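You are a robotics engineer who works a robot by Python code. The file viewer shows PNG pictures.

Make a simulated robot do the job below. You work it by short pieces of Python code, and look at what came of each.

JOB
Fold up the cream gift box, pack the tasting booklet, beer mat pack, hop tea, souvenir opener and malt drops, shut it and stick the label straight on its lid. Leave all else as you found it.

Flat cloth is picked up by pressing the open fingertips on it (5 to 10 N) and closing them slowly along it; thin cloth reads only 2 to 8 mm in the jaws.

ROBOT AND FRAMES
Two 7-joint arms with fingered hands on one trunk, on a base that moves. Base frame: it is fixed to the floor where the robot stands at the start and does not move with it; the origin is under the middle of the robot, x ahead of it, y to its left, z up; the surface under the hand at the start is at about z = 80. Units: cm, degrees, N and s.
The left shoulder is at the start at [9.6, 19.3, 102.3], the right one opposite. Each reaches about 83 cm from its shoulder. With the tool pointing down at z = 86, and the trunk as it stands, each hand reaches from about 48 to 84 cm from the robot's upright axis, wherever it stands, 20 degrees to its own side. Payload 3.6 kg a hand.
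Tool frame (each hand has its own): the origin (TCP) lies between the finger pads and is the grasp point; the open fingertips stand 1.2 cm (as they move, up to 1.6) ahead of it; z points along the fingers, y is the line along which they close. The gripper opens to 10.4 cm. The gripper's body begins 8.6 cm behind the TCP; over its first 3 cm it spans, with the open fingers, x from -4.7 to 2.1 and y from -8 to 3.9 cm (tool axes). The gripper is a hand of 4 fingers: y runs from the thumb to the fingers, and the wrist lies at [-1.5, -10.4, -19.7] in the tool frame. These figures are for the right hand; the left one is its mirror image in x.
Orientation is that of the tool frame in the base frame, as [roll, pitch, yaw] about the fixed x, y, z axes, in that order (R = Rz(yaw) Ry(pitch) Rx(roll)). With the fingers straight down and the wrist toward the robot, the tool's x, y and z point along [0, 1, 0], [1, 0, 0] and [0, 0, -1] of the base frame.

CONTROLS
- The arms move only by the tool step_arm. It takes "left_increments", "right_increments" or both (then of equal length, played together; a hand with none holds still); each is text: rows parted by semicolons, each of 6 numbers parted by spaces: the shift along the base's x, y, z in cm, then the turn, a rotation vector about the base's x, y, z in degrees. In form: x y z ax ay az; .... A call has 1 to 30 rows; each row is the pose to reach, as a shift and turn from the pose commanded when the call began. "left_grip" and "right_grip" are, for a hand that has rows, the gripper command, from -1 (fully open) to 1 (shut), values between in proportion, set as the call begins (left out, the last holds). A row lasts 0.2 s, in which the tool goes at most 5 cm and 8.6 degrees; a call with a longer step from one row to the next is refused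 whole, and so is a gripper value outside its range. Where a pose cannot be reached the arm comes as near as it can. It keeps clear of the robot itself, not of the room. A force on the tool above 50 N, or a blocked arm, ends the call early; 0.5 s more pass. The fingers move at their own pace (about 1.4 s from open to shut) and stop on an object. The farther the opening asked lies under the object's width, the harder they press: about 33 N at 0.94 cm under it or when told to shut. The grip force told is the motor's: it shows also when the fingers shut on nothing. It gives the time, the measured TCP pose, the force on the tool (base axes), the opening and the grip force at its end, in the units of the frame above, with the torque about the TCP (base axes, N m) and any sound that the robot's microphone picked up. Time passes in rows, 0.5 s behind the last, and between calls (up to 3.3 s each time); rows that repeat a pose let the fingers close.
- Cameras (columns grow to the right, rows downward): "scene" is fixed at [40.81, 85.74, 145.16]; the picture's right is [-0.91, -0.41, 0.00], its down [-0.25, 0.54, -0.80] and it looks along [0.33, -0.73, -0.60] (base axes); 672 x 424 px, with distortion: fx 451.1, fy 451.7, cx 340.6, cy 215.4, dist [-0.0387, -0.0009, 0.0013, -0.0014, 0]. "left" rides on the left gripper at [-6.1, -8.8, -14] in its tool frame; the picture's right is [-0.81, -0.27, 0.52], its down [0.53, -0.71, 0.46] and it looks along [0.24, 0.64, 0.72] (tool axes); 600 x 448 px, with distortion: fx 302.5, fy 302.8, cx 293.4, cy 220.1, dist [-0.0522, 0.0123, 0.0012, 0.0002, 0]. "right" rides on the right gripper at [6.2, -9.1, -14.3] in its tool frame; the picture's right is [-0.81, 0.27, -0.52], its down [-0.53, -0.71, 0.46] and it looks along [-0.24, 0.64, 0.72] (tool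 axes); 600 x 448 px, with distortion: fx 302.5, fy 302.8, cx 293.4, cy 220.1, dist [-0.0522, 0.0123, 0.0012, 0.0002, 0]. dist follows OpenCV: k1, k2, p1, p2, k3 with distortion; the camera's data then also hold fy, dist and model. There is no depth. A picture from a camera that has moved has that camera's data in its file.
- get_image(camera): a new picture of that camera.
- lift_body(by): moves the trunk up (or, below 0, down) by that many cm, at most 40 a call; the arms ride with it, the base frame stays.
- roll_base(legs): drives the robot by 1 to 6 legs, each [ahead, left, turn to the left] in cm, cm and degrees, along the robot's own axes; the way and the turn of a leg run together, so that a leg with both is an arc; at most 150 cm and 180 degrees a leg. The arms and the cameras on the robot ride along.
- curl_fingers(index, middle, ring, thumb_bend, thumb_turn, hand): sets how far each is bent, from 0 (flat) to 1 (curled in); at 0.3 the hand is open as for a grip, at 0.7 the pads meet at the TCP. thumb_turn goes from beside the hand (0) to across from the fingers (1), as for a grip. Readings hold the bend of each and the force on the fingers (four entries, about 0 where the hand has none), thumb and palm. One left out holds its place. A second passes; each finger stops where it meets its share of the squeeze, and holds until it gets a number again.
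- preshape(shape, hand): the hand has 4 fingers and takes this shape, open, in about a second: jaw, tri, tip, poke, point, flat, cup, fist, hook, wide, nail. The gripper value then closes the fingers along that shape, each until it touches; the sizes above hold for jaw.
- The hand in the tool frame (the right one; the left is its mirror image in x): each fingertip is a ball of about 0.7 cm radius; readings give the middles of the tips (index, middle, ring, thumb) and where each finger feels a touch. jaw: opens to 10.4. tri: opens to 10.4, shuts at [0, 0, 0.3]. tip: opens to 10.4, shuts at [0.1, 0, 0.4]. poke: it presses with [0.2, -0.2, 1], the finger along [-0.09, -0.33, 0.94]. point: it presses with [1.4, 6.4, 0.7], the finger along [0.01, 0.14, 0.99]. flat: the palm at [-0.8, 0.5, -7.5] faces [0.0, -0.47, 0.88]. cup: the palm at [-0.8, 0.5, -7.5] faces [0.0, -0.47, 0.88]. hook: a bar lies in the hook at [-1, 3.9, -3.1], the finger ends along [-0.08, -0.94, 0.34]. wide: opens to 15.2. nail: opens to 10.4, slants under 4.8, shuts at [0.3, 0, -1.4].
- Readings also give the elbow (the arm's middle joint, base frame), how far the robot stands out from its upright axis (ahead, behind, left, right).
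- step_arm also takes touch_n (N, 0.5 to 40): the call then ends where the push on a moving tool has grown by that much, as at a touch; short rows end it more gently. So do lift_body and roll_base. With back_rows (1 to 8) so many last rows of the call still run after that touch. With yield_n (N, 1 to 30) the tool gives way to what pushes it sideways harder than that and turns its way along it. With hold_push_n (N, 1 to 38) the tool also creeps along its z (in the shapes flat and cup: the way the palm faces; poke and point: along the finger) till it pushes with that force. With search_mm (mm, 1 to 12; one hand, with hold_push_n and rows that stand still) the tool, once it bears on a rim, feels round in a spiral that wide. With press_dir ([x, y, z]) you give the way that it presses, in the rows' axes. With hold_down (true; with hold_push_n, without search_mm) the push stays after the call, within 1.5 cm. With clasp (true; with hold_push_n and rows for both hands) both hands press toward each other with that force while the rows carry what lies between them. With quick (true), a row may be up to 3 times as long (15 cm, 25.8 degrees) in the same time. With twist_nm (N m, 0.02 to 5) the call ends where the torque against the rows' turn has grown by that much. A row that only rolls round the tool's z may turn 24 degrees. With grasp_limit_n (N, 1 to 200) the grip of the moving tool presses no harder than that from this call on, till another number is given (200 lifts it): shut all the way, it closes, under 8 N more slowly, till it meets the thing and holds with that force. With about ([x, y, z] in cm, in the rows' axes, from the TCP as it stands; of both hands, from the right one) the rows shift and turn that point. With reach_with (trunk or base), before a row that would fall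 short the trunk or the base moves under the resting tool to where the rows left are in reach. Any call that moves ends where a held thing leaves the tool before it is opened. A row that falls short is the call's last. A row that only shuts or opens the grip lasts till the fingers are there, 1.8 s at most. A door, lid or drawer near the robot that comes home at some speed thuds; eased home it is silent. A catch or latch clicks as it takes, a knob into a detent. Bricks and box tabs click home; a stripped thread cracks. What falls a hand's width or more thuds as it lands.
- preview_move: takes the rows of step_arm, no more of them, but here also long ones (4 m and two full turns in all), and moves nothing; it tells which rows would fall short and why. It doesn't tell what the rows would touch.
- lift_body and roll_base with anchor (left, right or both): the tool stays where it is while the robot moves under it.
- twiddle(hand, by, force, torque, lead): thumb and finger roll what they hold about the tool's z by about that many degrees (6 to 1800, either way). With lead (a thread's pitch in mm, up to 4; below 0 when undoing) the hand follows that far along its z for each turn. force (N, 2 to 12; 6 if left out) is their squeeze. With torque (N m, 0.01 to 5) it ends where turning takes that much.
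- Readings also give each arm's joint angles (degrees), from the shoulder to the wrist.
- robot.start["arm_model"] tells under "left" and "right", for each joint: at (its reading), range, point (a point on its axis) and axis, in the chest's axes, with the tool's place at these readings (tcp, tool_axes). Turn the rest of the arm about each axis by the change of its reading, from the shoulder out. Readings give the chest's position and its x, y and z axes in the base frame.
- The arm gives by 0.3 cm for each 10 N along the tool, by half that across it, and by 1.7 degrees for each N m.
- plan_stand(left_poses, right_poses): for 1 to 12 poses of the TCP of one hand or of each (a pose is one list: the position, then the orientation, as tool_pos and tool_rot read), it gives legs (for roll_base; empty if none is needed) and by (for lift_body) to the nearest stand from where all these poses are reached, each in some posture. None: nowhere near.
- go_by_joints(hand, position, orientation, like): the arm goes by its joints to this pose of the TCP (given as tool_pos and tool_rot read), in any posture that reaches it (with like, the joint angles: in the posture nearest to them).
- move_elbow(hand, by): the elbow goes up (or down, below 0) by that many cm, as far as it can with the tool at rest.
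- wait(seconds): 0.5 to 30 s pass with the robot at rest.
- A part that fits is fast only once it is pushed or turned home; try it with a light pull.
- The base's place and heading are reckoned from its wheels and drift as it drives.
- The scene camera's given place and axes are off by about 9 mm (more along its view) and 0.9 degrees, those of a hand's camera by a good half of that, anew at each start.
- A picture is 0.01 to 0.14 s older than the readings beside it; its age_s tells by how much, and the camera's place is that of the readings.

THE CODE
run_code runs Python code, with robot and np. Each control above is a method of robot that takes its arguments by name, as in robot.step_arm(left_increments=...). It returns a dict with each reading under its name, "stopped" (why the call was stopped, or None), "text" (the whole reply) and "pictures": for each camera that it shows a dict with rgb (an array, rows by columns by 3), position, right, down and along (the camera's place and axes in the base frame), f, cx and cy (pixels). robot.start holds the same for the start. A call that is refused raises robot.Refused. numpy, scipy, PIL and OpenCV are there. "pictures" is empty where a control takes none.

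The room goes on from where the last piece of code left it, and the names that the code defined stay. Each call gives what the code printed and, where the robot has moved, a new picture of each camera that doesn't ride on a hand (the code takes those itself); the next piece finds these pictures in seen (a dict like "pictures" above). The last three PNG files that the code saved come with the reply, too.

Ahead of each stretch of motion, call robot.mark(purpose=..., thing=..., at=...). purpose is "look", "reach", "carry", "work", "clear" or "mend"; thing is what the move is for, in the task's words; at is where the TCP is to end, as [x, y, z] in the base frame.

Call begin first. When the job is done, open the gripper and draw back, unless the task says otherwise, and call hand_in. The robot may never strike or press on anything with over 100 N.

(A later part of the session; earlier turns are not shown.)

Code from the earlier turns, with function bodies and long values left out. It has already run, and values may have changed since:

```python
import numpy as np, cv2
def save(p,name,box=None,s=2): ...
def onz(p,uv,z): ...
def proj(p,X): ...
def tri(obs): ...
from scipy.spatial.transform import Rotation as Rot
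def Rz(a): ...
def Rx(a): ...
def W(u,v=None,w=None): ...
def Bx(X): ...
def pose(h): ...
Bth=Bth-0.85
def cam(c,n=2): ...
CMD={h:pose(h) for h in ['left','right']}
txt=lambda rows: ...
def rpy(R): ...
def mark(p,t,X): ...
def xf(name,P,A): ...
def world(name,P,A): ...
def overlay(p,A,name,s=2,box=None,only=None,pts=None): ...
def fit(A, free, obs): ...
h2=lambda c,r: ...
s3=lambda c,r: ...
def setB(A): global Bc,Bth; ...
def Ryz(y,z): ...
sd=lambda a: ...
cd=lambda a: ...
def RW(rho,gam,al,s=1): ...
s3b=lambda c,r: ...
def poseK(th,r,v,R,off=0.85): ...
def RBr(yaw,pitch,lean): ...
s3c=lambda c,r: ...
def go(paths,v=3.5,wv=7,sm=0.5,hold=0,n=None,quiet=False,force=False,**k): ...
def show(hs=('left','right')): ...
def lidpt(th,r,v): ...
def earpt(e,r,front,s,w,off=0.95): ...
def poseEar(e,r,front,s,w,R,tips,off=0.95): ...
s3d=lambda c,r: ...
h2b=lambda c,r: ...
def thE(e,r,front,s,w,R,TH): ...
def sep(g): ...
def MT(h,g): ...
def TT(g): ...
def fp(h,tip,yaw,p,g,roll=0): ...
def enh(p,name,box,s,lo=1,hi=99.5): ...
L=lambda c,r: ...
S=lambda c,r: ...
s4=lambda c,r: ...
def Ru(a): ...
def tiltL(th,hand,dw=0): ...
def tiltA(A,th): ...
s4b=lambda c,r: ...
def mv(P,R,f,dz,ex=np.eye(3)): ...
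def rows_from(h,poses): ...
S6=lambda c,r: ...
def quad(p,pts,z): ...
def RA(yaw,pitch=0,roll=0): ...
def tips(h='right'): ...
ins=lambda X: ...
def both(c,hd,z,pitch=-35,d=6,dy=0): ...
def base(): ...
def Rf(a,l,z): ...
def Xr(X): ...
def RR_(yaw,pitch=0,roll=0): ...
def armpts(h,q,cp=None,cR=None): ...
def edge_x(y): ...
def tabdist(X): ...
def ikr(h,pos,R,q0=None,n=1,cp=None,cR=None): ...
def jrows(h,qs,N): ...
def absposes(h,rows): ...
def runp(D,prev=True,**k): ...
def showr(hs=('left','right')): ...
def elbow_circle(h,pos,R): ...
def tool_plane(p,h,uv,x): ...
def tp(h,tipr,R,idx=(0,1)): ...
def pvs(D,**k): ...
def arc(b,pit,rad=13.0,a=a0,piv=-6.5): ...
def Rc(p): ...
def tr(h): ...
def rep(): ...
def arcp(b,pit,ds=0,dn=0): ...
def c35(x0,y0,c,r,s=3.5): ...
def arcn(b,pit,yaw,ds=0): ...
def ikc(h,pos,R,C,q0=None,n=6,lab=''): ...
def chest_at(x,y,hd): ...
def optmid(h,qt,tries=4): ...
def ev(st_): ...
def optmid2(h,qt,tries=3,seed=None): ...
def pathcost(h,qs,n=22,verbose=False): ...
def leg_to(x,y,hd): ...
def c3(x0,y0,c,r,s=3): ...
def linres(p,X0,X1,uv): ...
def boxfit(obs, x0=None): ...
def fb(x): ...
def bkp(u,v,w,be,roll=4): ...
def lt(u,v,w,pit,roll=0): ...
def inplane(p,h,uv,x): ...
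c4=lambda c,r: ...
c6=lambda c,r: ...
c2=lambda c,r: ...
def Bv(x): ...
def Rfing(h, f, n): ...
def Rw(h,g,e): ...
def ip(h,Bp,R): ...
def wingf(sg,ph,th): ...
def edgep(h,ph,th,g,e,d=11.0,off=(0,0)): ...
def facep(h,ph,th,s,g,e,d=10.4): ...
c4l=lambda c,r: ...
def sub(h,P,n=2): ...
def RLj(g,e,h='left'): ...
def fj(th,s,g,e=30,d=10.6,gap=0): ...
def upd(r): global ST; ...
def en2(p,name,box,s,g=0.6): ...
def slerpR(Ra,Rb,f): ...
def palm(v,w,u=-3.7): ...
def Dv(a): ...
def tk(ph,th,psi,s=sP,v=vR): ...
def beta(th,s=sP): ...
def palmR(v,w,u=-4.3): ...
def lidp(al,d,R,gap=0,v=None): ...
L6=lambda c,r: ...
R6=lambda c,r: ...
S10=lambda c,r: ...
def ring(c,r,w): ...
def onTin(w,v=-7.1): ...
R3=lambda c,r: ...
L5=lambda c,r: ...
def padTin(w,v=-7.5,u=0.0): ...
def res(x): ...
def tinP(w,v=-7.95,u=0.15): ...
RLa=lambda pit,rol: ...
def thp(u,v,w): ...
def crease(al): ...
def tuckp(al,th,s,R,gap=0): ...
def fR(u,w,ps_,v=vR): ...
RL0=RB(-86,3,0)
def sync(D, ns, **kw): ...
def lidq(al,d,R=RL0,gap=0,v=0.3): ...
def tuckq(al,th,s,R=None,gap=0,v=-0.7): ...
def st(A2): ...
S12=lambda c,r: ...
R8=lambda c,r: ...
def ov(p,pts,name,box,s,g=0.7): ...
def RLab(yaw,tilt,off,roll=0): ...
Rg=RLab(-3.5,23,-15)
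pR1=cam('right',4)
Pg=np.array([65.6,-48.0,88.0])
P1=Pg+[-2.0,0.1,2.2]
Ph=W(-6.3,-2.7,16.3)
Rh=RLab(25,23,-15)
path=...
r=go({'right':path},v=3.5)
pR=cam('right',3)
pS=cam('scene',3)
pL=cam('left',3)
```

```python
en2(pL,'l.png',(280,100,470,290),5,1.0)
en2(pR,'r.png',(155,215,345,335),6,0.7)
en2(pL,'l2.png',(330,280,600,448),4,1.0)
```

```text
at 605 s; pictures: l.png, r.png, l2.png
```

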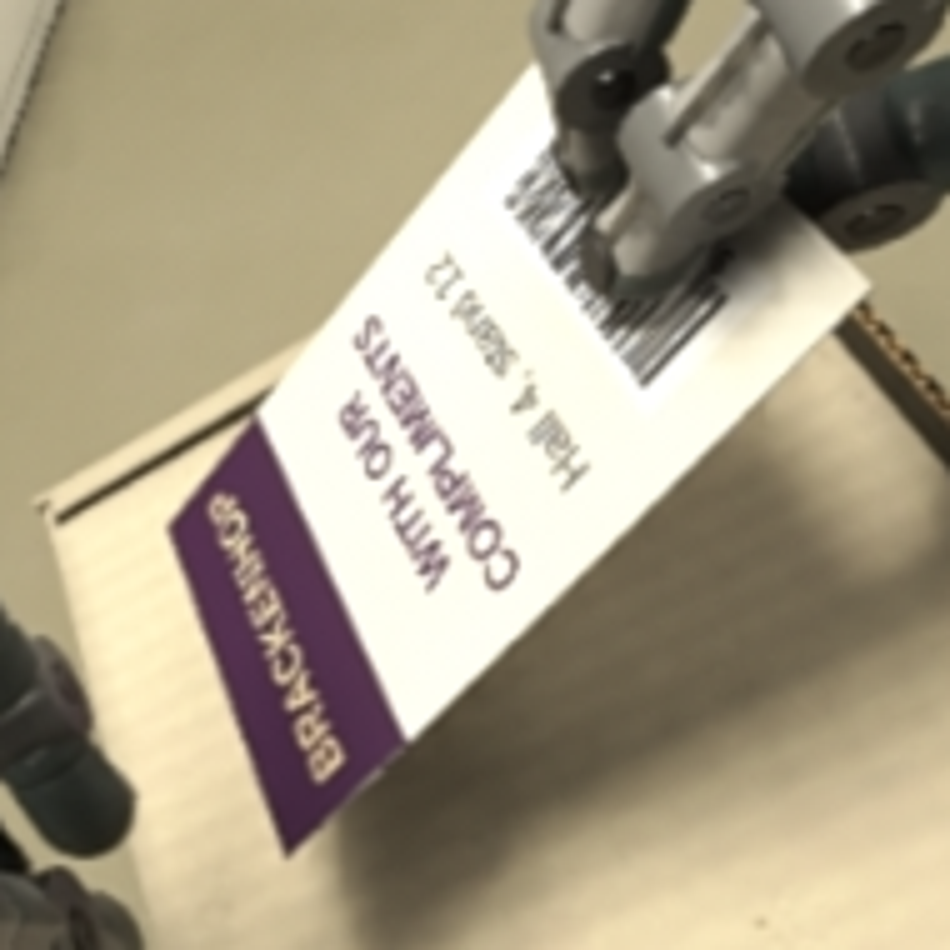

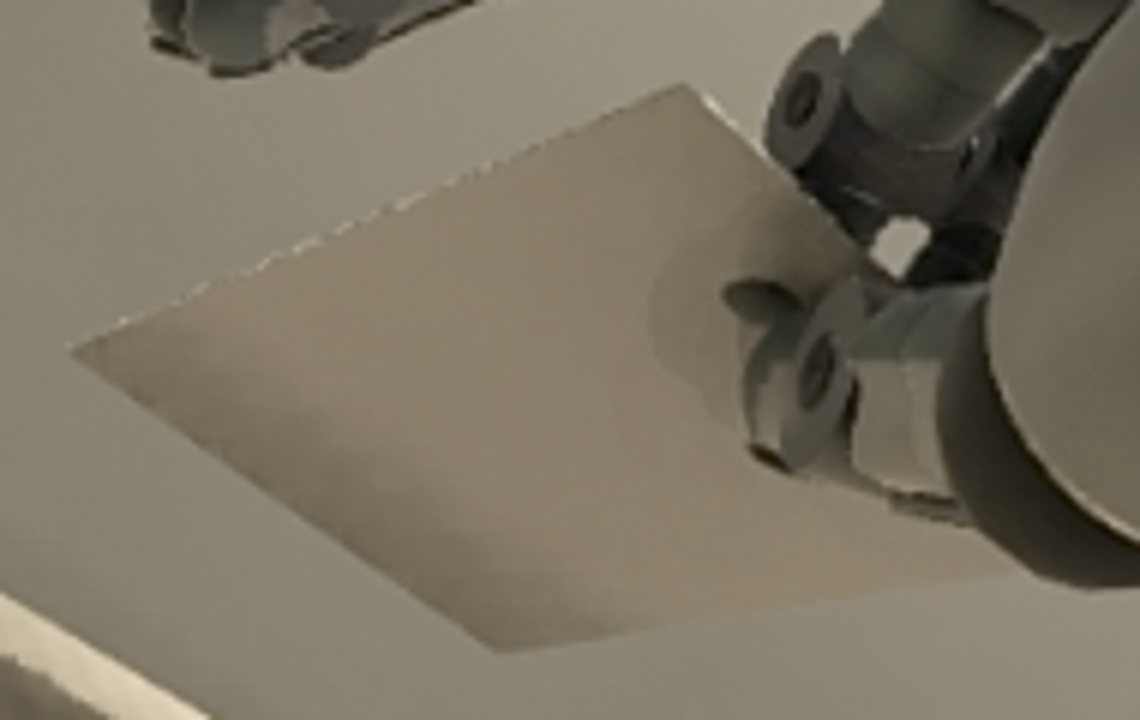

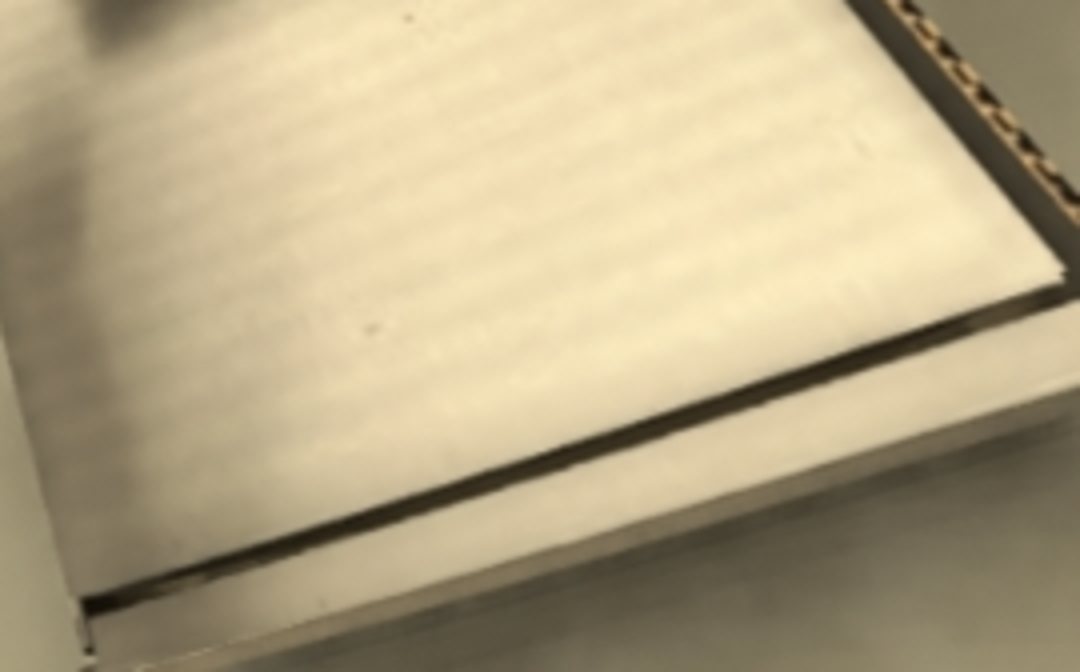

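```python
def px(box,s,c): return (box[0]+(c[0]+.5)/s-.5,box[1]+(c[1]+.5)/s-.5)
Lb=(280,100);Rb=(155,215)
FL=tri([(pL,px(Lb,5,(286,859))),(pR,px(Rb,6,(66,350))),(pS,px((310,130),5,(241,359)))])
FR=tri([(pL,px(Lb,5,(168,526))),(pR,px(Rb,6,(497,654)))])
NLc=tri([(pL,px(Lb,5,(871,286))),(pR,px(Rb,6,(684,83)))])
FL2=tri([(pL,px(Lb,5,(286,859))),(pR,px(Rb,6,(66,350)))])
for n,x in (('FL',FL),('FL2',FL2),('FR',FR),('NL',NLc)): print(n,Bx(x[0]).round(2),np.round(x[1],1).tolist())
a=FL2[0]-NLc[0];b=FL2[0]-FR[0]
print('len',np.linalg.norm(a),np.linalg.norm(b),'angle',np.degrees(np.arccos(a@b/np.linalg.norm(a)/np.linalg.norm(b))))
aB=Bx(FL2[0])-Bx(NLc[0]);bB=Bx(FL2[0])-Bx(FR[0])
print('yaw long',np.degrees(np.arctan2(aB[1],aB[0])),'tilt',np.degrees(np.arctan2(-aB[2],np.hypot(*aB[:2]))),'yaw short',np.degrees(np.arctan2(-bB[0],bB[1])),'roll',np.degrees(np.arctan2(bB[2],np.hypot(*bB[:2]))))
# lid corners (left cam; first picture had the front-right corner)
for n,uv,w in (('backR',px(Lb,5,(57,524)),8.35),('backL',px((330,280),4,(82,598)),8.35),('frontL',px((330,280),4,(1064,276)),8.1),('frontR',px((0,0),2,(836,266)),8.1),('wall backR',px(Lb,5,(33,503)),8.3),('wall frontR',px((0,0),2,(832,250)),8.3)):
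    print(n,Bx(onz(pL,uv,79.8+w)[0]).round(2))
```

```text
FL [ 3.05  1.16 11.62] [[-2.7, -0.2], [-1.7, 0.7], [0.9, -0.1]]
FL2 [ 2.83  1.23 11.69] [[-0.3, -1.1], [-1.2, -0.2]]
FR [ 2.96 -6.21 11.59] [[-0.1, -0.4], [-0.5, 0.0]]
NL [-7.34  0.92 16.5 ] [[0.0, -0.1], [-0.2, 0.0]]
len 11.251991609100058 7.434433672252575 angle 89.70543982230686
yaw long 1.732849699407449 tilt 25.32069134664694 yaw short 1.0451960075536548 roll 0.7645127027641169
backR [  6.43 -11.14   8.35]
backL [ 6.43 10.8   8.35]
frontL [-8.77 10.79  8.1 ]
frontR [ -8.87 -10.99   8.1 ]
wall backR [  6.9  -12.23   8.3 ]
wall frontR [ -9.18 -11.96   8.3 ]
at 605 s; pictures: none, as the robot has not moved
```

```python
p,R=pose('right')
ip=tri([(pL,px(Lb,5,(878,218))),(pR,px(Rb,6,(820,368)))]);print(((ip[0]-p)@R).round(2),Bx(ip[0]).round(2),ip[1])
mc=tri([(pL,px((0,0),2,(1028,222))),(pR,px((0,0),2,(690,555)))]);print(((mc[0]-p)@R).round(2),Bx(mc[0]).round(2),mc[1])
th=tri([(pL,px((0,0),2,(1110,185))),(pR,px((0,0),2,(740,490)))]);print(((th[0]-p)@R).round(2),Bx(th[0]).round(2),th[1])
nl=onz(pR,px(Rb,6,(770,460)),p[2]-1.4)[0];print('nail',Bx(nl).round(2))
LABt=np.array([((x-p)@R) for x in (FL2[0],FR[0],NLc[0],NLc[0]+FR[0]-FL2[0])]);print(LABt.round(2))
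print(Bx(p).round(2),Bx(CMD['right'][0]).round(2),np.round((Rot.from_matrix(R)*Rot.from_matrix(CMD['right'][1]).inv()).as_rotvec(degrees=True),2))
tips('left')
en2(pL,'l.png',(245,0,325,65),12,0.9)
```

```text
[ 1.22 -1.61 -1.79] [-8.34 -1.07 15.21] [array([ 0.1, -0.1]), array([-0.2,  0. ])]
[ 0.6  -2.65 -5.22] [-11.94  -0.78  15.63] [array([ 0.7, -2.1]), array([-3. ,  0.8])]
[ 1.18 -2.44 -7.2 ] [-13.48   0.29  16.52] [array([ 1.1, -2.2]), array([-3.2,  1.1])]
nail [-6.13 -2.54 14.72]
[[ 6.430e+00 -3.800e-01  8.870e+00]
 [-7.100e-01 -4.400e-01  1.094e+01]
 [ 3.240e+00 -1.000e-02 -1.910e+00]
 [-3.900e+00 -7.000e-02  1.600e-01]]
[-6.4  -2.7  16.12] [-6.3 -2.7 16.3] [-0.27  0.36  0.31]
[69.19, 15.01, 96.35] [177.3, 0.0, 29.2] w 0.3 gf 0.0 bend [0.68, 0.69, 0.68, 0.69, 1.0] 
  [[-0.65, 0.96, 0.33], [1.04, 0.85, 0.41], [2.67, 0.98, -0.01], [0.08, -1.02, 0.26]] 
  touch None 
  z [96.07, 95.98, 96.41, 96.04]
at 605 s; pictures: l.png
```

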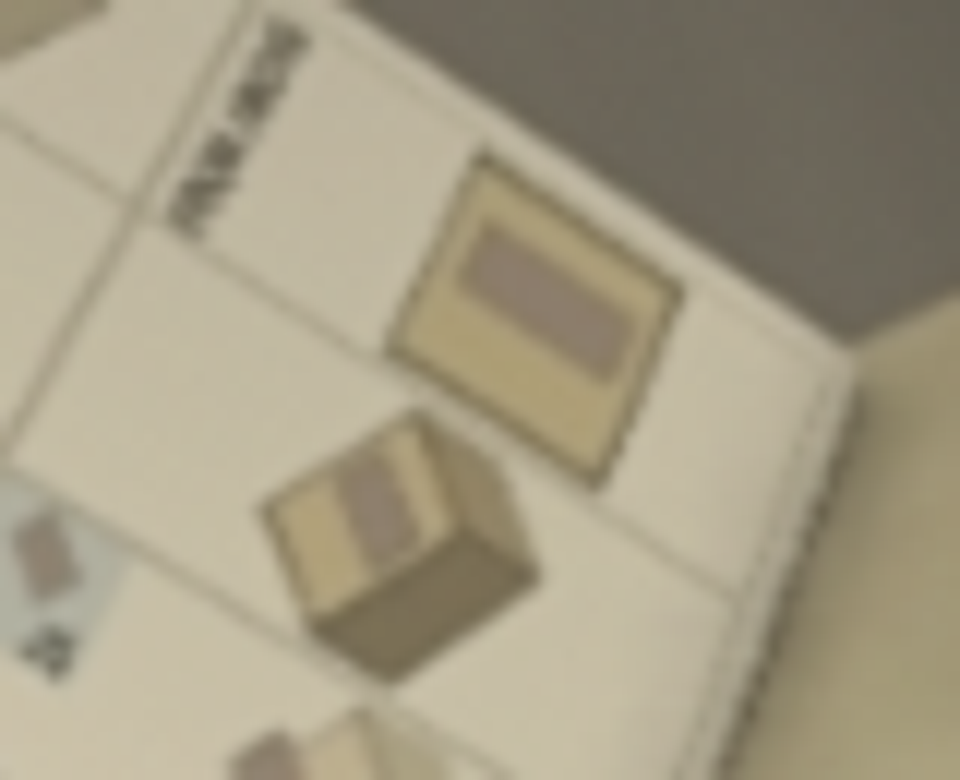

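```python
Fm=(FL2[0]+FR[0])/2
p0,R0=CMD['right']
Rk=Rz(Bth)@Rz(-1.6)@Rx(-0.5)@Rz(-Bth)
Rp=Rk@R0
Ft=W(4.43,-2.25,8.33)
d0=Rk@(p0-Fm)
Pa=Ft+d0
ax=Rz(Bth)@np.array([0,1,0.])
def arc(a): return Ft+Rot.from_rotvec(-np.radians(a)*ax).apply(d0)
print([Bx(x).round(2) for x in (Pa,arc(5),arc(9.5))])
NLv=np.array([-0.92,0.82,1.25])
PLh=W(3.6,-2.3,8.55+1.8)-RL0@NLv+[0,0,0.4]
print(Bx(PLh))
pathR=[(Pa+[0,0,0.8],Rp,1.0),(Pa,Rp,0.4),(arc(5),Rp,0.5),(arc(9.5),Rp,0.5)]
pathL=[(PLh+[0,0,1.5],RL0),(PLh,RL0)]
print(pvs({'right':pathR,'left':pathL}))
mark('carry','label',arc(9.5))
r=go({'right':pathR,'left':pathL},v=1.5);tips('right')
pR=cam('right',3);pS=cam('scene',3);pL=cam('left',3)
save(pR,'r.png');save(pL,'l.png');en2(pS,'s.png',(310,130,480,300),5,0.9)
```

```text
[array([-4.76, -2.16, 12.99]), array([-5.14, -2.16, 12.17]), array([-5.41, -2.16, 11.41])]
[ 4.45607354 -1.35368198 11.95537143]
ok
t 608.3  
right B [-5.45 -2.12 11.2 ] F [ 0.1 -0.5 -0.8] w 0.01 ff [5.7, 3.1, 0.0, 0.0, 8.6, 0.0] q [58, 24, -74, 109, -70, -79, 83]
   tips [[-4.7, -1.3, 11.3], [-5.2, -3.1, 11.7], [-12.0, -2.6, 13.6], [-5.4, -2.2, 10.6]]
left B [ 4.44 -1.43 11.65] F [ 0.3  0.2 -0.3] w 0.3 ff [0.0, 0.0, 0.1, 0.0, 0.0, 0.0] q [106, 17, -71, 55, 99, -65, -46]
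   tips [[3.9, -2.5, 11.4], [5.5, -2.2, 11.3], [7.2, -2.2, 11.7], [4.4, -0.4, 11.3]]
[62.38, 6.33, 91.0] [112.5, 6.4, 99.9] w 0.01 gf 9.9 bend [0.71, 0.71, 1.0, 0.71, 1.0] 
  [[0.98, 0.42, 0.39], [-0.88, 0.53, 0.32], [-2.44, -0.4, -6.48], [0.06, -0.56, 0.33]] 
  touch [[1.01, 0.0, 0.36], [-0.93, -0.01, 0.47], None, [0.0, -0.05, 0.17]] 
  z [91.13, 91.46, 93.37, 90.35]
at 608 s; pictures: scene, r.png, l.png, s.png
```

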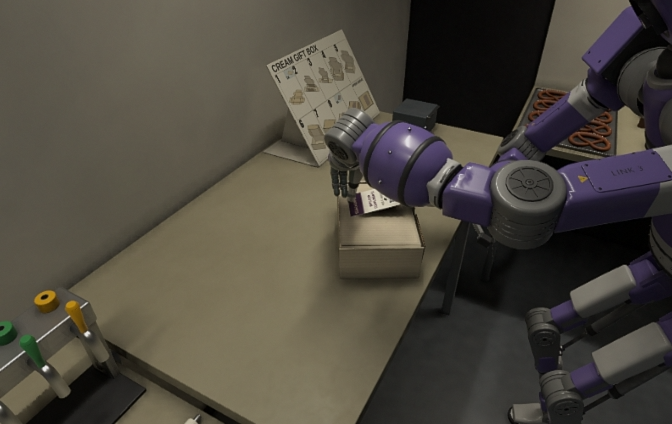

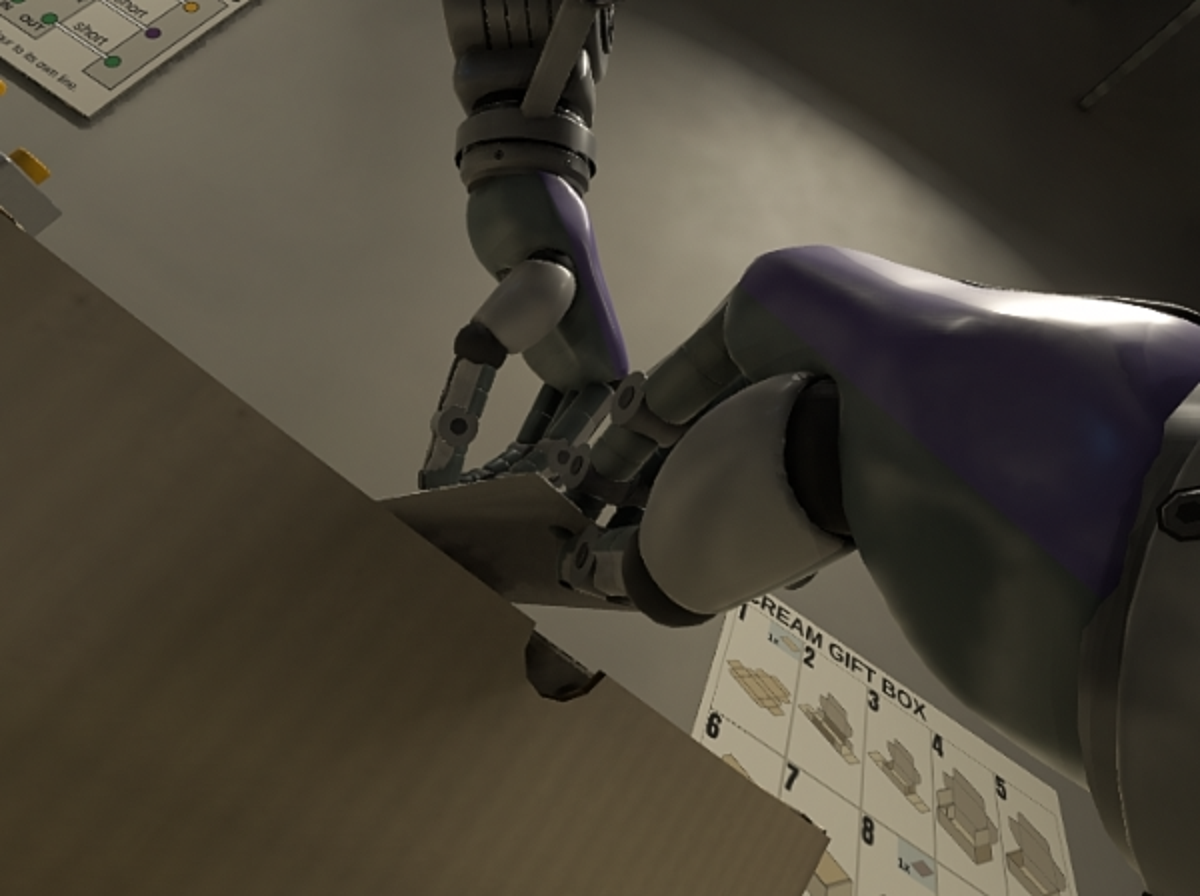

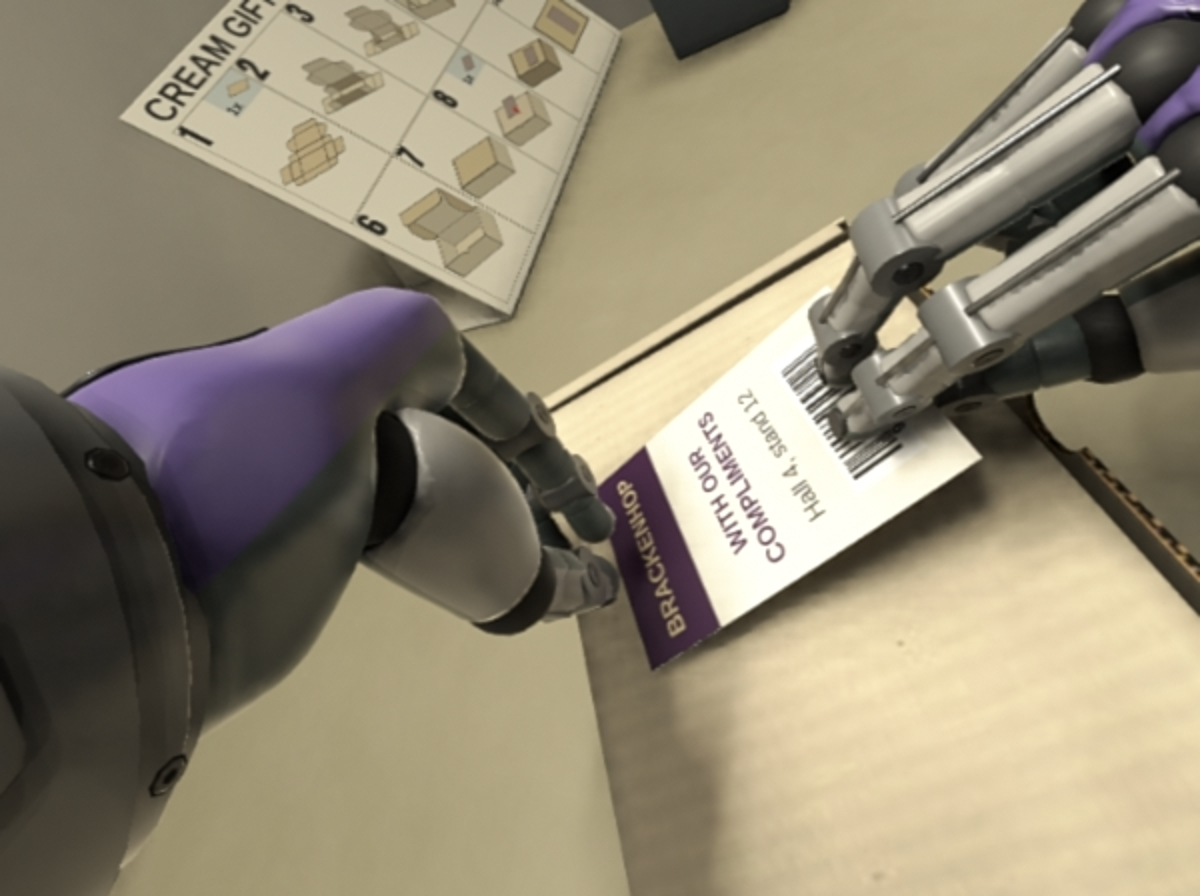

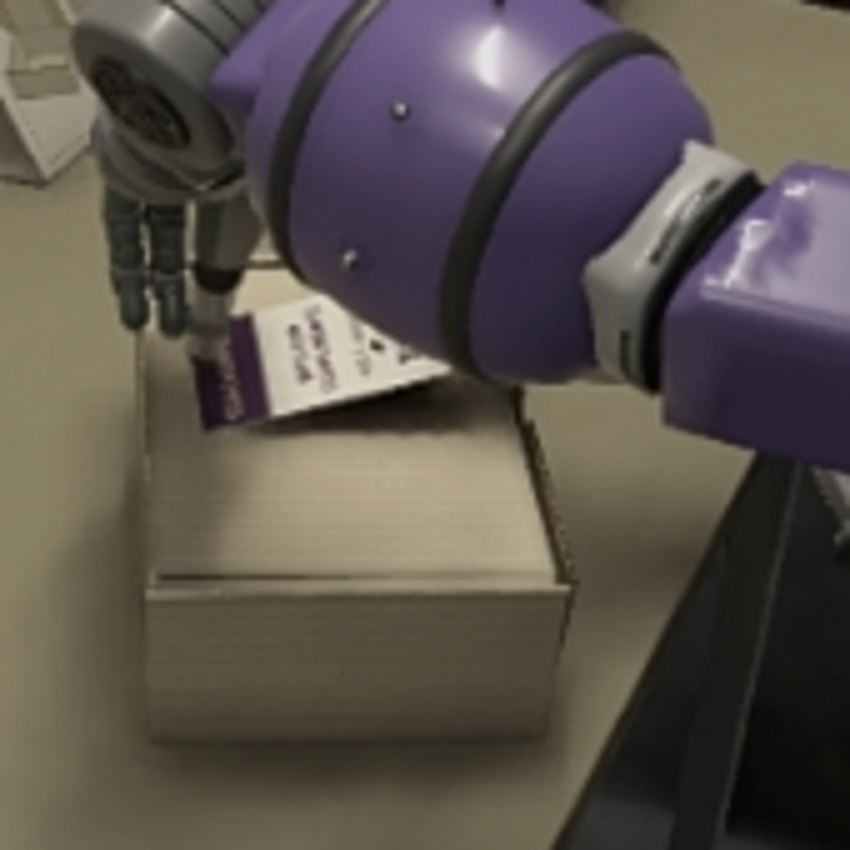

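```python
def lid(uv,w,p=None): return Bx(onz(p or pL,px((0,0),2,uv),79.8+w)[0]).round(2)
print('FL',lid((652,670),8.35),'FR',lid((598,488),8.35))
n=tri([(pL,px((0,0),2,(982,460))),(pR,px((0,0),2,(539,472)))]);print('NL',Bx(n[0]).round(2),n[1])
print('band L',lid((720,625),8.35+0.6),'band R',lid((645,446),8.35+0.6))
print('hinge',lid((578,625),8.35),lid((630,893),8.35))
print('right edge',lid((552,411),8.35),lid((848,237),8.1))
print('front edge',lid((1030,428),8.1),lid((1198,625),8.1))
en2(pL,'l.png',(270,100,520,350),4,1.0)
```

```text
FL [4.36 1.68 8.35] FR [ 4.63 -6.    8.35]
NL [-6.61  1.26 11.1 ] [array([ 0. , -0.2]), array([-0.2, -0. ])]
band L [1.59 1.47 8.95] band R [ 2.02 -6.22  8.95]
hinge [ 6.7  -0.87  8.35] [6.68 7.21 8.35]
right edge [  5.94 -11.42   8.35] [ -8.78 -11.49   8.1 ]
front edge [-8.87 -0.45  8.1 ] [-8.69  5.66  8.1 ]
at 608 s; pictures: l.png
```

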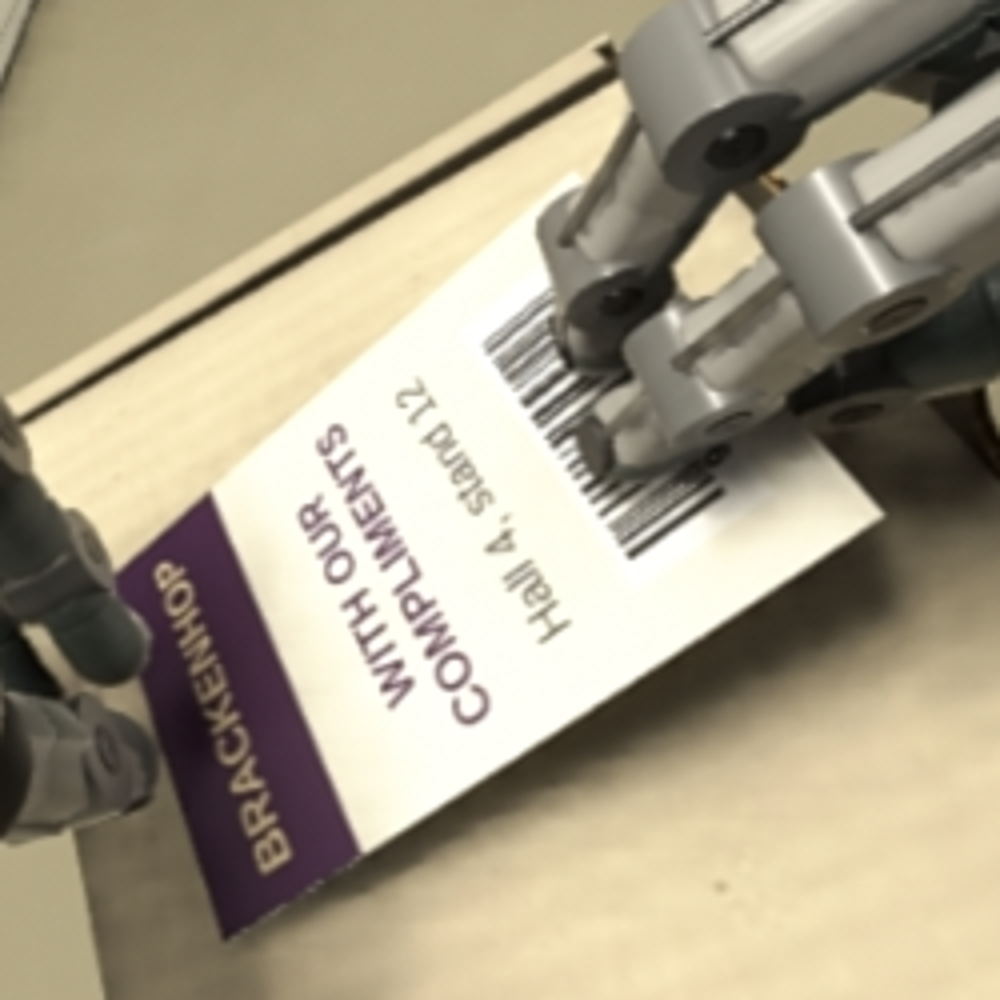

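```python
Fm=W(4.5,-2.15,8.35)
p0,R0=CMD['right']
P2=Fm+Rz(-2.1)@(p0-Fm);R2=Rz(-2.1)@R0
PL2=PLh+Rz(Bth)@np.array([-0.15,0,-1.1])
mark('carry','label',P2)
r=go({'right':[(P2,R2)],'left':[(PL2,RL0)]},n=3);tips('right')
pR=cam('right',3);pS=cam('scene',3);pL=cam('left',3)
save(pL,'l.png');en2(pL,'l2.png',(270,100,520,350),4,1.0);en2(pR,'r.png',(170,200,350,330),5,0.6)
```

```text
t 609.3  
right B [-5.52 -1.77 11.2 ] F [ 0.1 -0.4  0.5] w 0.01 ff [5.2, 3.0, 0.0, 0.1, 7.9, 0.0] q [58, 22, -74, 107, -70, -81, 81]
   tips [[-4.9, -1.1, 11.5], [-5.3, -2.7, 11.7], [-12.0, -2.0, 13.6], [-5.4, -1.8, 10.6]]
left B [ 4.38 -1.53 10.68] F [-0.2  0.2  0.1] w 0.3 ff [0.0, 0.0, 0.0, 0.0, 0.1, 0.1] q [105, 17, -71, 55, 98, -64, -47]
   tips [[3.8, -2.5, 10.4], [5.5, -2.3, 10.3], [7.1, -2.3, 10.7], [4.4, -0.5, 10.4]]
[62.17, 6.62, 91.0] [112.7, 6.4, 97.6] w 0.01 gf 9.7 bend [0.71, 0.71, 1.0, 0.7, 1.0] 
  [[0.84, 0.48, 0.25], [-0.88, 0.53, 0.32], [-2.44, -0.4, -6.48], [0.06, -0.56, 0.33]] 
  touch [[0.93, 0.07, 0.4], [-0.84, 0.01, 0.41], None, [0.02, -0.09, 0.24]] 
  z [91.25, 91.46, 93.39, 90.35]
at 609 s; pictures: scene, l.png, l2.png, r.png
```

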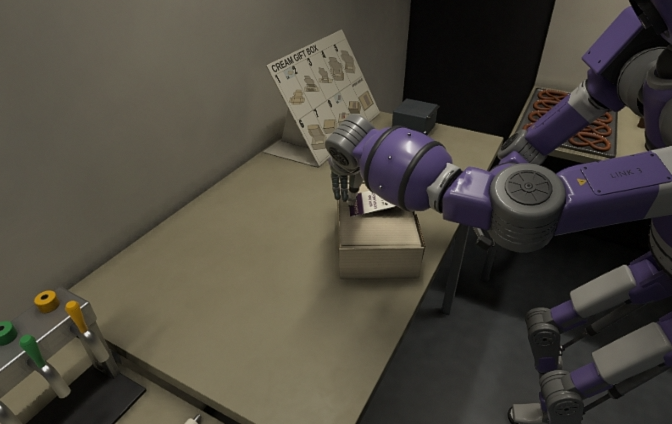

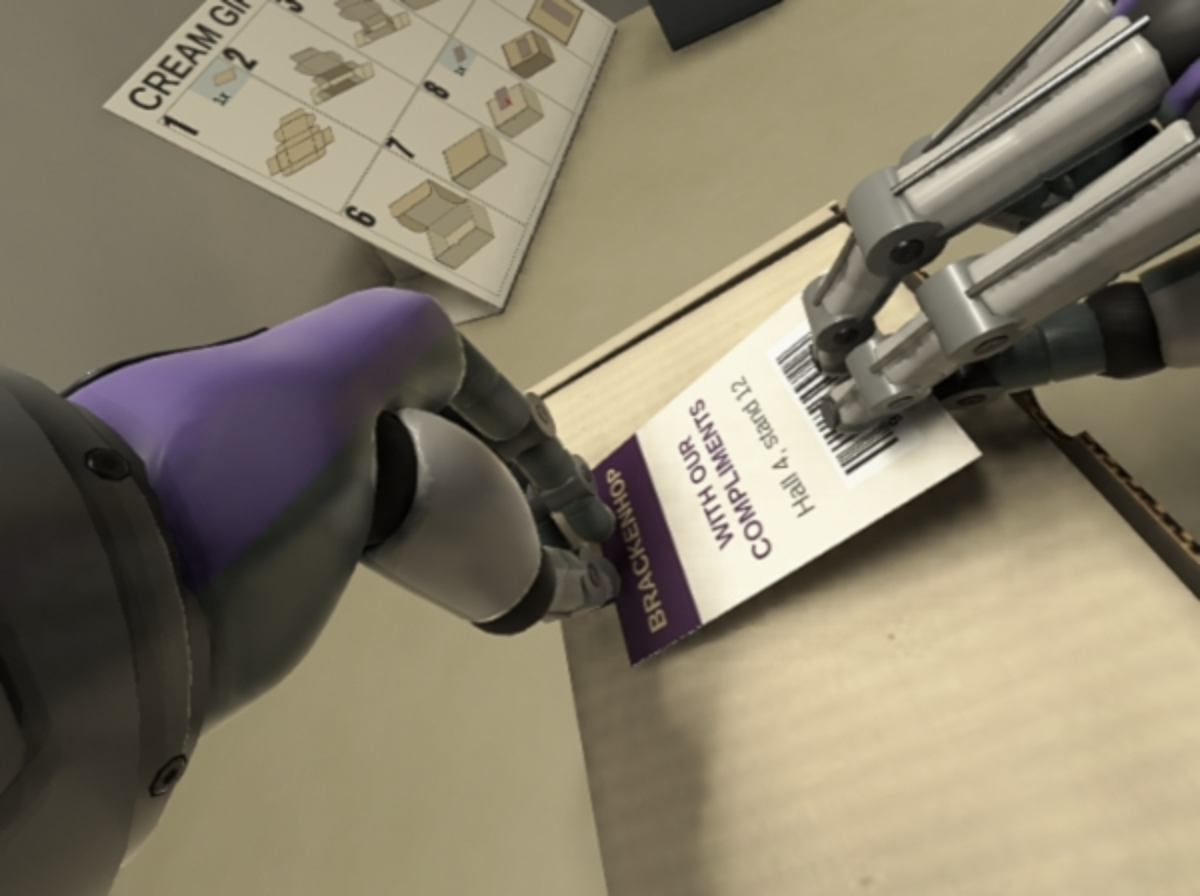

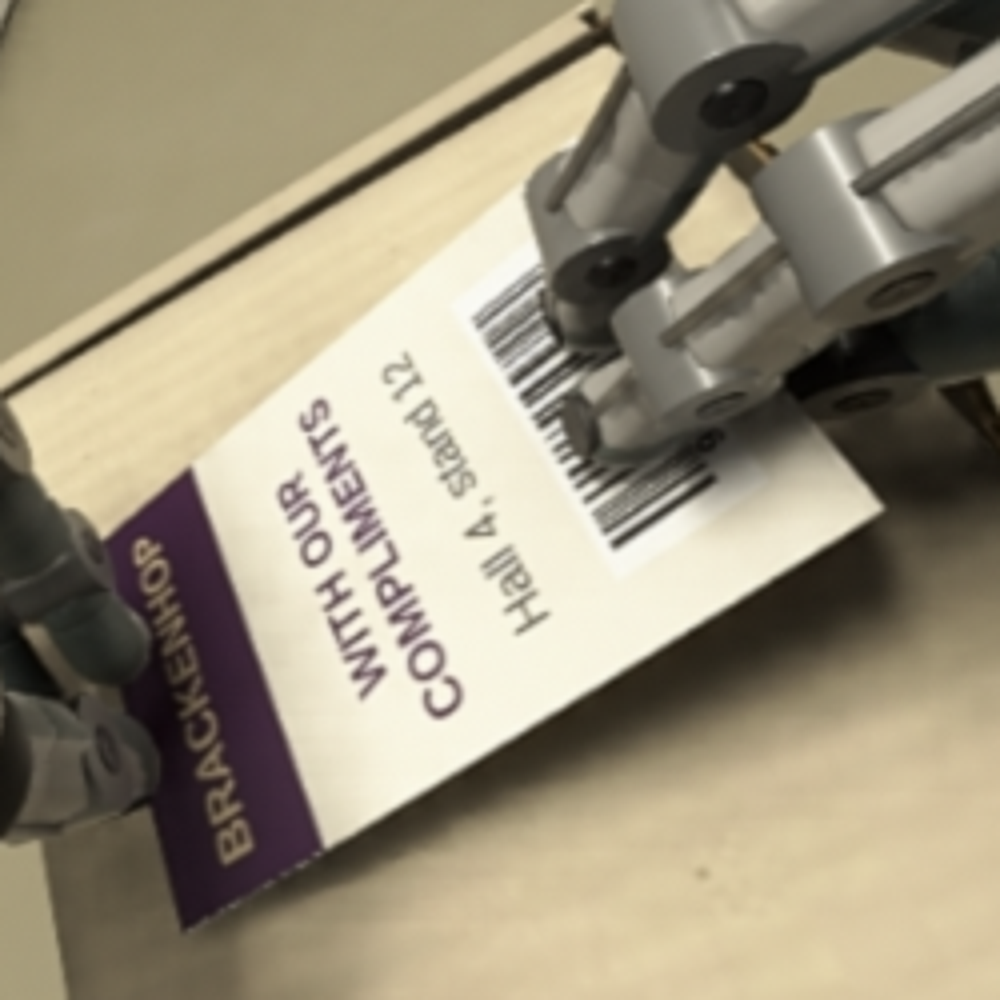

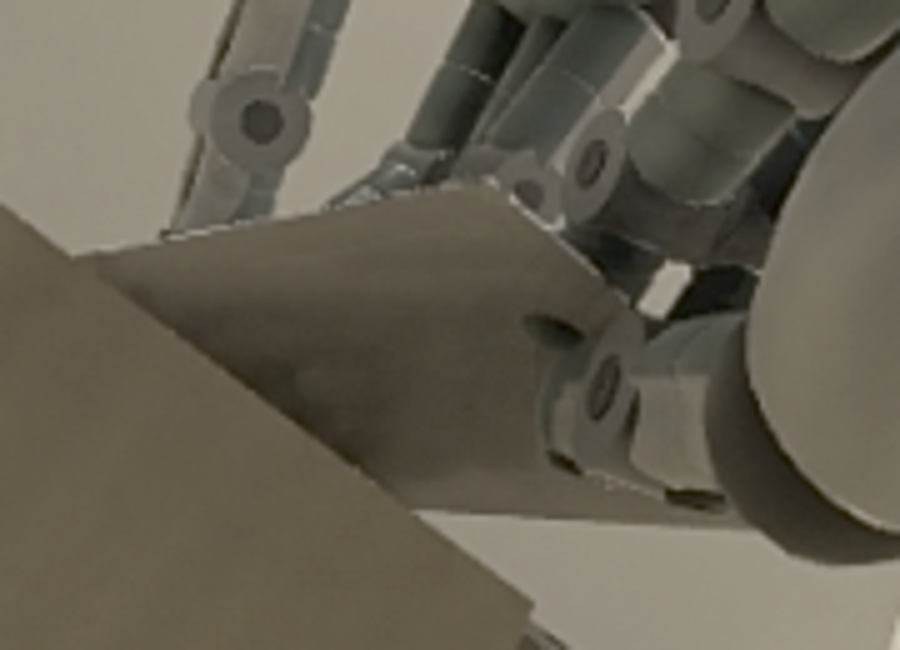

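```python
def lid4(uv,w): return Bx(onz(pL,px((270,100),4,uv),79.8+w)[0]).round(2)
for dw in (0,0.2):
    a=lid4((183,934),8.35+dw);b=lid4((152,795),8.35+dw);c=lid4((325,848),8.9+dw);d=lid4((190,467),8.9+dw)
    print('FL',a,b,'band',c,d,'yaw band',np.degrees(np.arctan2(d[0]-c[0],c[1]-d[1])).round(1))
n=tri([(pL,px((270,100),4,(886,510))),(pR,px((170,200),5,(490,178)))]);nb=Bx(n[0]);print('NL',nb.round(2),n[1],'yaw',np.degrees(np.arctan2(a[1]-nb[1],a[0]-nb[0])).round(1))
print('hinge',lid((560,622),8.35),lid((608,893),8.35))
print('right edge',lid4((8,398),8.35),lid4((610,42),8.1))
print('front edge',lid((1022,418),8.1),lid((1198,601),8.1))
```

```text
FL [4.24 1.7  8.35] [ 4.19 -0.67  8.35] band [1.5 1.6 8.9] [ 1.62 -6.14  8.9 ] yaw band 0.9
FL [4.15 1.78 8.55] [ 4.11 -0.56  8.55] band [1.44 1.68 9.1 ] [ 1.56 -5.96  9.1 ] yaw band 0.9
NL [-6.63  1.77 11.29] [array([-0. ,  0.6]), array([0.6, 0.1])] yaw 0.1
hinge [ 6.45 -0.73  8.35] [6.43 7.08 8.35]
right edge [  5.33 -11.18   8.35] [ -9.04 -11.16   8.1 ]
front edge [-8.81 -0.31  8.1 ] [-8.93  5.36  8.1 ]
at 609 s; pictures: none, as the robot has not moved
```

```python
Pt=CMD['left'][0]+[0,0,-1.3]
mark('work','label',Pt)
r=go({'left':[(Pt,RL0)]},n=5,touch_n=2);tips('left')
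r=upd(robot.step_arm(left_increments='0 0 0 0 0 0;0 0 0 0 0 0;0 0 0 0 0 0',hold_push_n=4,hold_down=True));CMD['left']=pose('left');show();tips('left');tips('right')
pR=cam('right',2);pL=cam('left',2)
en2(pL,'l2.png',(270,100,520,350),4,1.0);en2(pR,'r.png',(170,200,350,330),5,0.6)
```

```text
t 610.8 stopped in row 5 (left hand): the force on the tool changed by as much as was asked; the commanded pose now lies on the row's line, as far along as the tool got ["stopped in row 5 (left hand): the force on the tool changed by as much as was asked; the commanded pose now lies on the row's line, as far along as the tool got"]
left B [ 4.3  -1.4   9.79] F [ 0.2 -0.9  1.1] w 0.29 ff [1.0, 0.0, 0.1, 0.1, 0.1, 0.0] q [104, 17, -71, 55, 98, -64, -47]
   tips [[3.7, -2.4, 9.5], [5.4, -2.2, 9.4], [7.0, -2.2, 9.8], [4.3, -0.4, 9.5]]
[70.9, 11.13, 89.59] [177.1, 0.0, 29.4] w 0.29 gf 0.1 bend [0.68, 0.69, 0.68, 0.69, 1.0] 
  [[-0.65, 0.96, 0.33], [1.04, 0.85, 0.41], [2.67, 0.98, -0.01], [0.08, -1.02, 0.26]] 
  touch [[-0.96, 1.0, 1.24], None, None, None] 
  z [89.31, 89.22, 89.65, 89.28]
t 611.6  
left B [ 4.34 -1.42  9.76] F [ 0.6 -0.9  3.5] w 0.27 ff [3.2, 0.1, 0.0, 0.1, 0.3, 0.0] q [104, 16, -71, 55, 98, -64, -48]
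   tips [[3.7, -2.3, 9.3], [5.4, -2.2, 9.4], [7.1, -2.2, 9.8], [4.3, -0.4, 9.4]]
right B [-5.52 -1.76 11.19] F [-1.   0.6  0.1] w 0.01 ff [5.4, 2.5, 0.1, 0.0, 8.2, 0.1] q [58, 22, -74, 107, -70, -81, 81]
   tips [[-4.8, -1.0, 11.3], [-5.3, -2.7, 11.7], [-12.0, -2.0, 13.6], [-5.4, -1.8, 10.5]]
[70.94, 11.13, 89.56] [177.1, -0.1, 29.4] w 0.27 gf 0.2 bend [0.69, 0.69, 0.68, 0.69, 1.0] 
  [[-0.67, 0.8, 0.45], [1.04, 0.85, 0.41], [2.67, 0.98, -0.01], [0.08, -1.02, 0.26]] 
  touch [[-0.97, 0.89, 1.19], None, None, [-0.3, -1.19, 1.22]] 
  z [89.15, 89.2, 89.62, 89.25]
[62.16, 6.63, 90.99] [112.7, 6.4, 97.5] w 0.01 gf 10.0 bend [0.71, 0.71, 1.0, 0.7, 1.0] 
  [[0.91, 0.37, 0.33], [-0.88, 0.53, 0.32], [-2.44, -0.4, -6.48], [0.06, -0.56, 0.33]] 
  touch [[0.87, 0.03, 0.42], [-0.88, -0.1, 0.49], None, [-0.04, -0.13, 0.17]] 
  z [91.1, 91.45, 93.38, 90.34]
at 612 s; pictures: scene, l2.png, r.png
```

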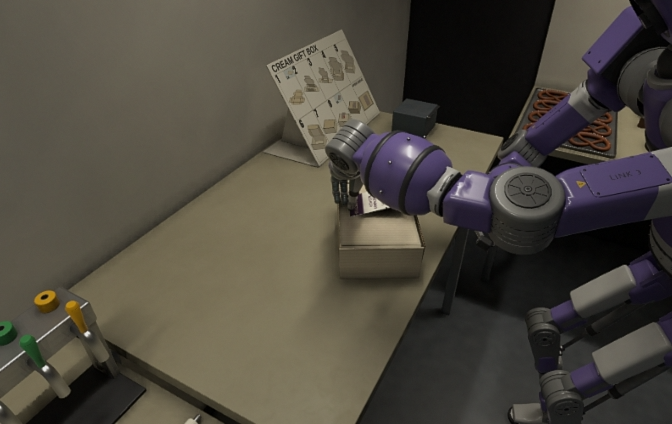

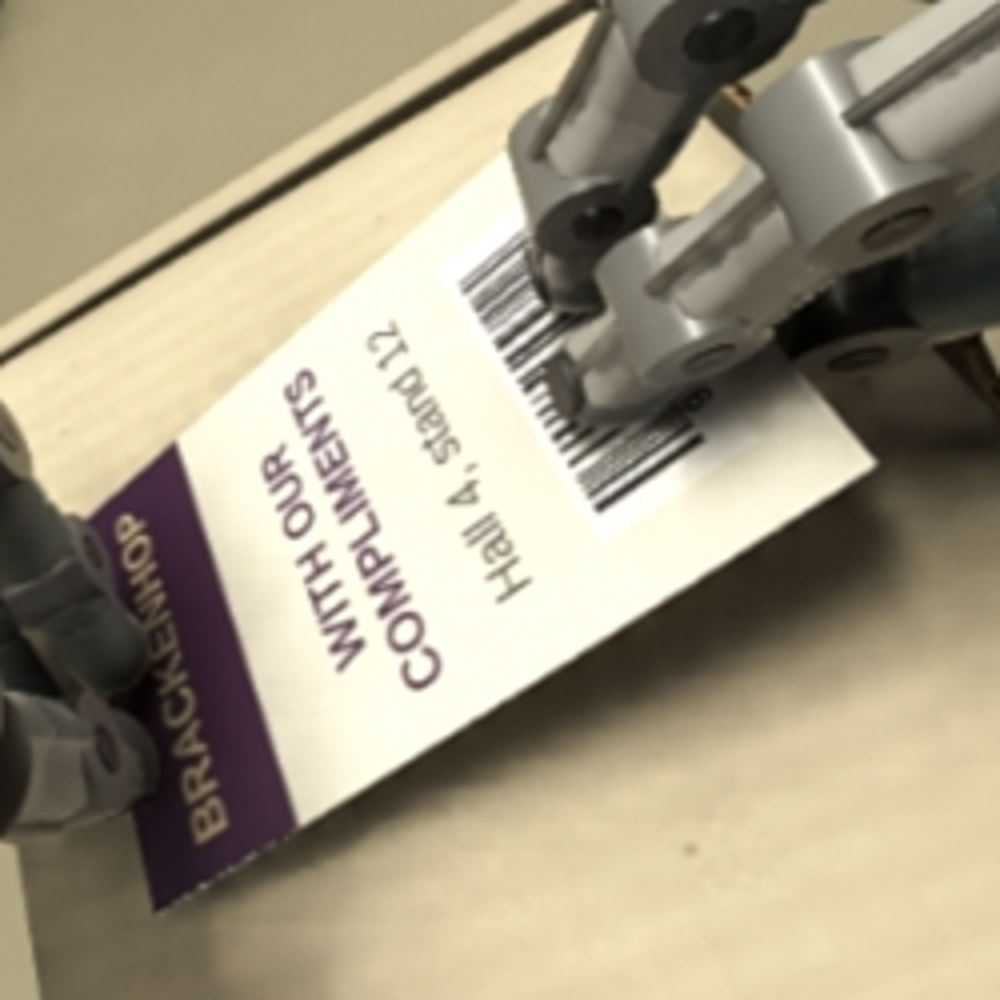

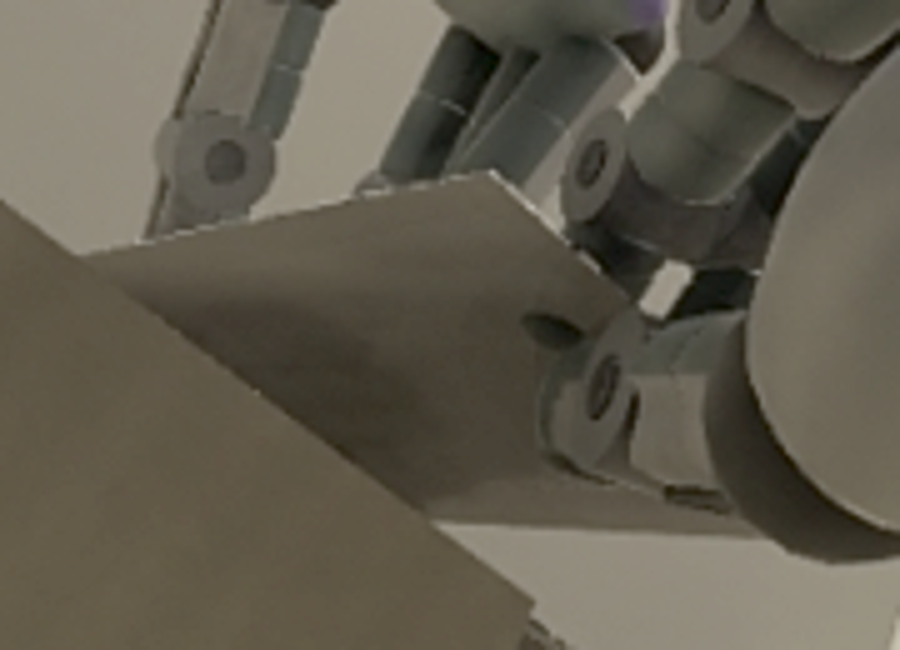

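```python
p0,R0=CMD['right'];ub=Rz(Bth)@np.array([1.,0,0])
Pe=p0-4.5*ub+[0,0,0.5]
mark('clear','label',Pe)
rows=[np.r_[np.zeros(3),0,0,0]]*2+[np.r_[-d*ub+[0,0,h],0,0,0] for d,h in ((0.3,0),(0.9,0),(1.6,0.05),(2.5,0.15),(3.6,0.3),(4.5,0.5))]
print(robot.preview_move(right_increments=txt(np.array(rows)))['text'][:200])
r=upd(robot.step_arm(right_increments=txt(np.array(rows)),right_grip=0.72));CMD['right']=(Pe,R0) if not r['stopped'] else pose('right');show();tips('right');tips('left')
pR=cam('right',2);pL=cam('left',3);pS=cam('scene',2)
save(pL,'l.png');en2(pL,'l2.png',(270,100,520,350),4,1.0);en2(pS,'s.png',(310,130,480,300),5,0.9)
```

```text
every row is in reach
right fingertips at the last pose, as now bent (base frame): [[58.5, 5.7, 91.6], [58.7, 4.0, 92.0], [52.3, 1.7, 93.9], [58.2, 4.7, 90.9]]
t 614.5  
left B [ 4.25 -1.44  9.54] F [-0.2  0.9  4.2] w 0.35 ff [0.0, 0.0, 0.1, 0.0, 4.9, 0.0] q [104, 16, -71, 55, 98, -64, -48]
   tips [[3.7, -2.4, 9.2], [5.3, -2.2, 9.2], [7.0, -2.2, 9.6], [4.2, -0.5, 9.1]]
right B [-10.01  -1.67  11.7 ] F [ 0.6 -0.5 -0.9] w 1.49 ff [0.0, 0.0, 0.0, 0.0, 0.1, 0.0] q [53, 24, -76, 115, -74, -84, 77]
   tips [[-8.8, -1.0, 12.8], [-9.3, -2.6, 13.0], [-15.8, -2.2, 13.5], [-10.4, -1.8, 10.1]]
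[58.06, 4.8, 91.5] [112.8, 6.5, 97.5] w 1.49 gf 0.0 bend [0.65, 0.65, 0.95, 0.65, 1.0] 
  [[0.85, 1.42, 0.39], [-0.85, 1.5, 0.44], [-2.49, -0.66, -5.48], [-0.06, -1.61, 0.34]] 
  touch None 
  z [92.55, 92.8, 93.29, 89.9]
[70.87, 11.07, 89.34] [177.2, 0.1, 29.3] w 0.35 gf 0.1 bend [0.69, 0.69, 0.68, 0.68, 1.0] 
  [[-0.59, 0.9, 0.37], [1.04, 0.85, 0.41], [2.67, 0.98, -0.01], [-0.03, -0.93, 0.36]] 
  touch [None, None, None, [-0.48, -1.28, 1.19]] 
  z [89.02, 88.97, 89.39, 88.94]
at 614 s; pictures: scene, l.png, l2.png, s.png
```

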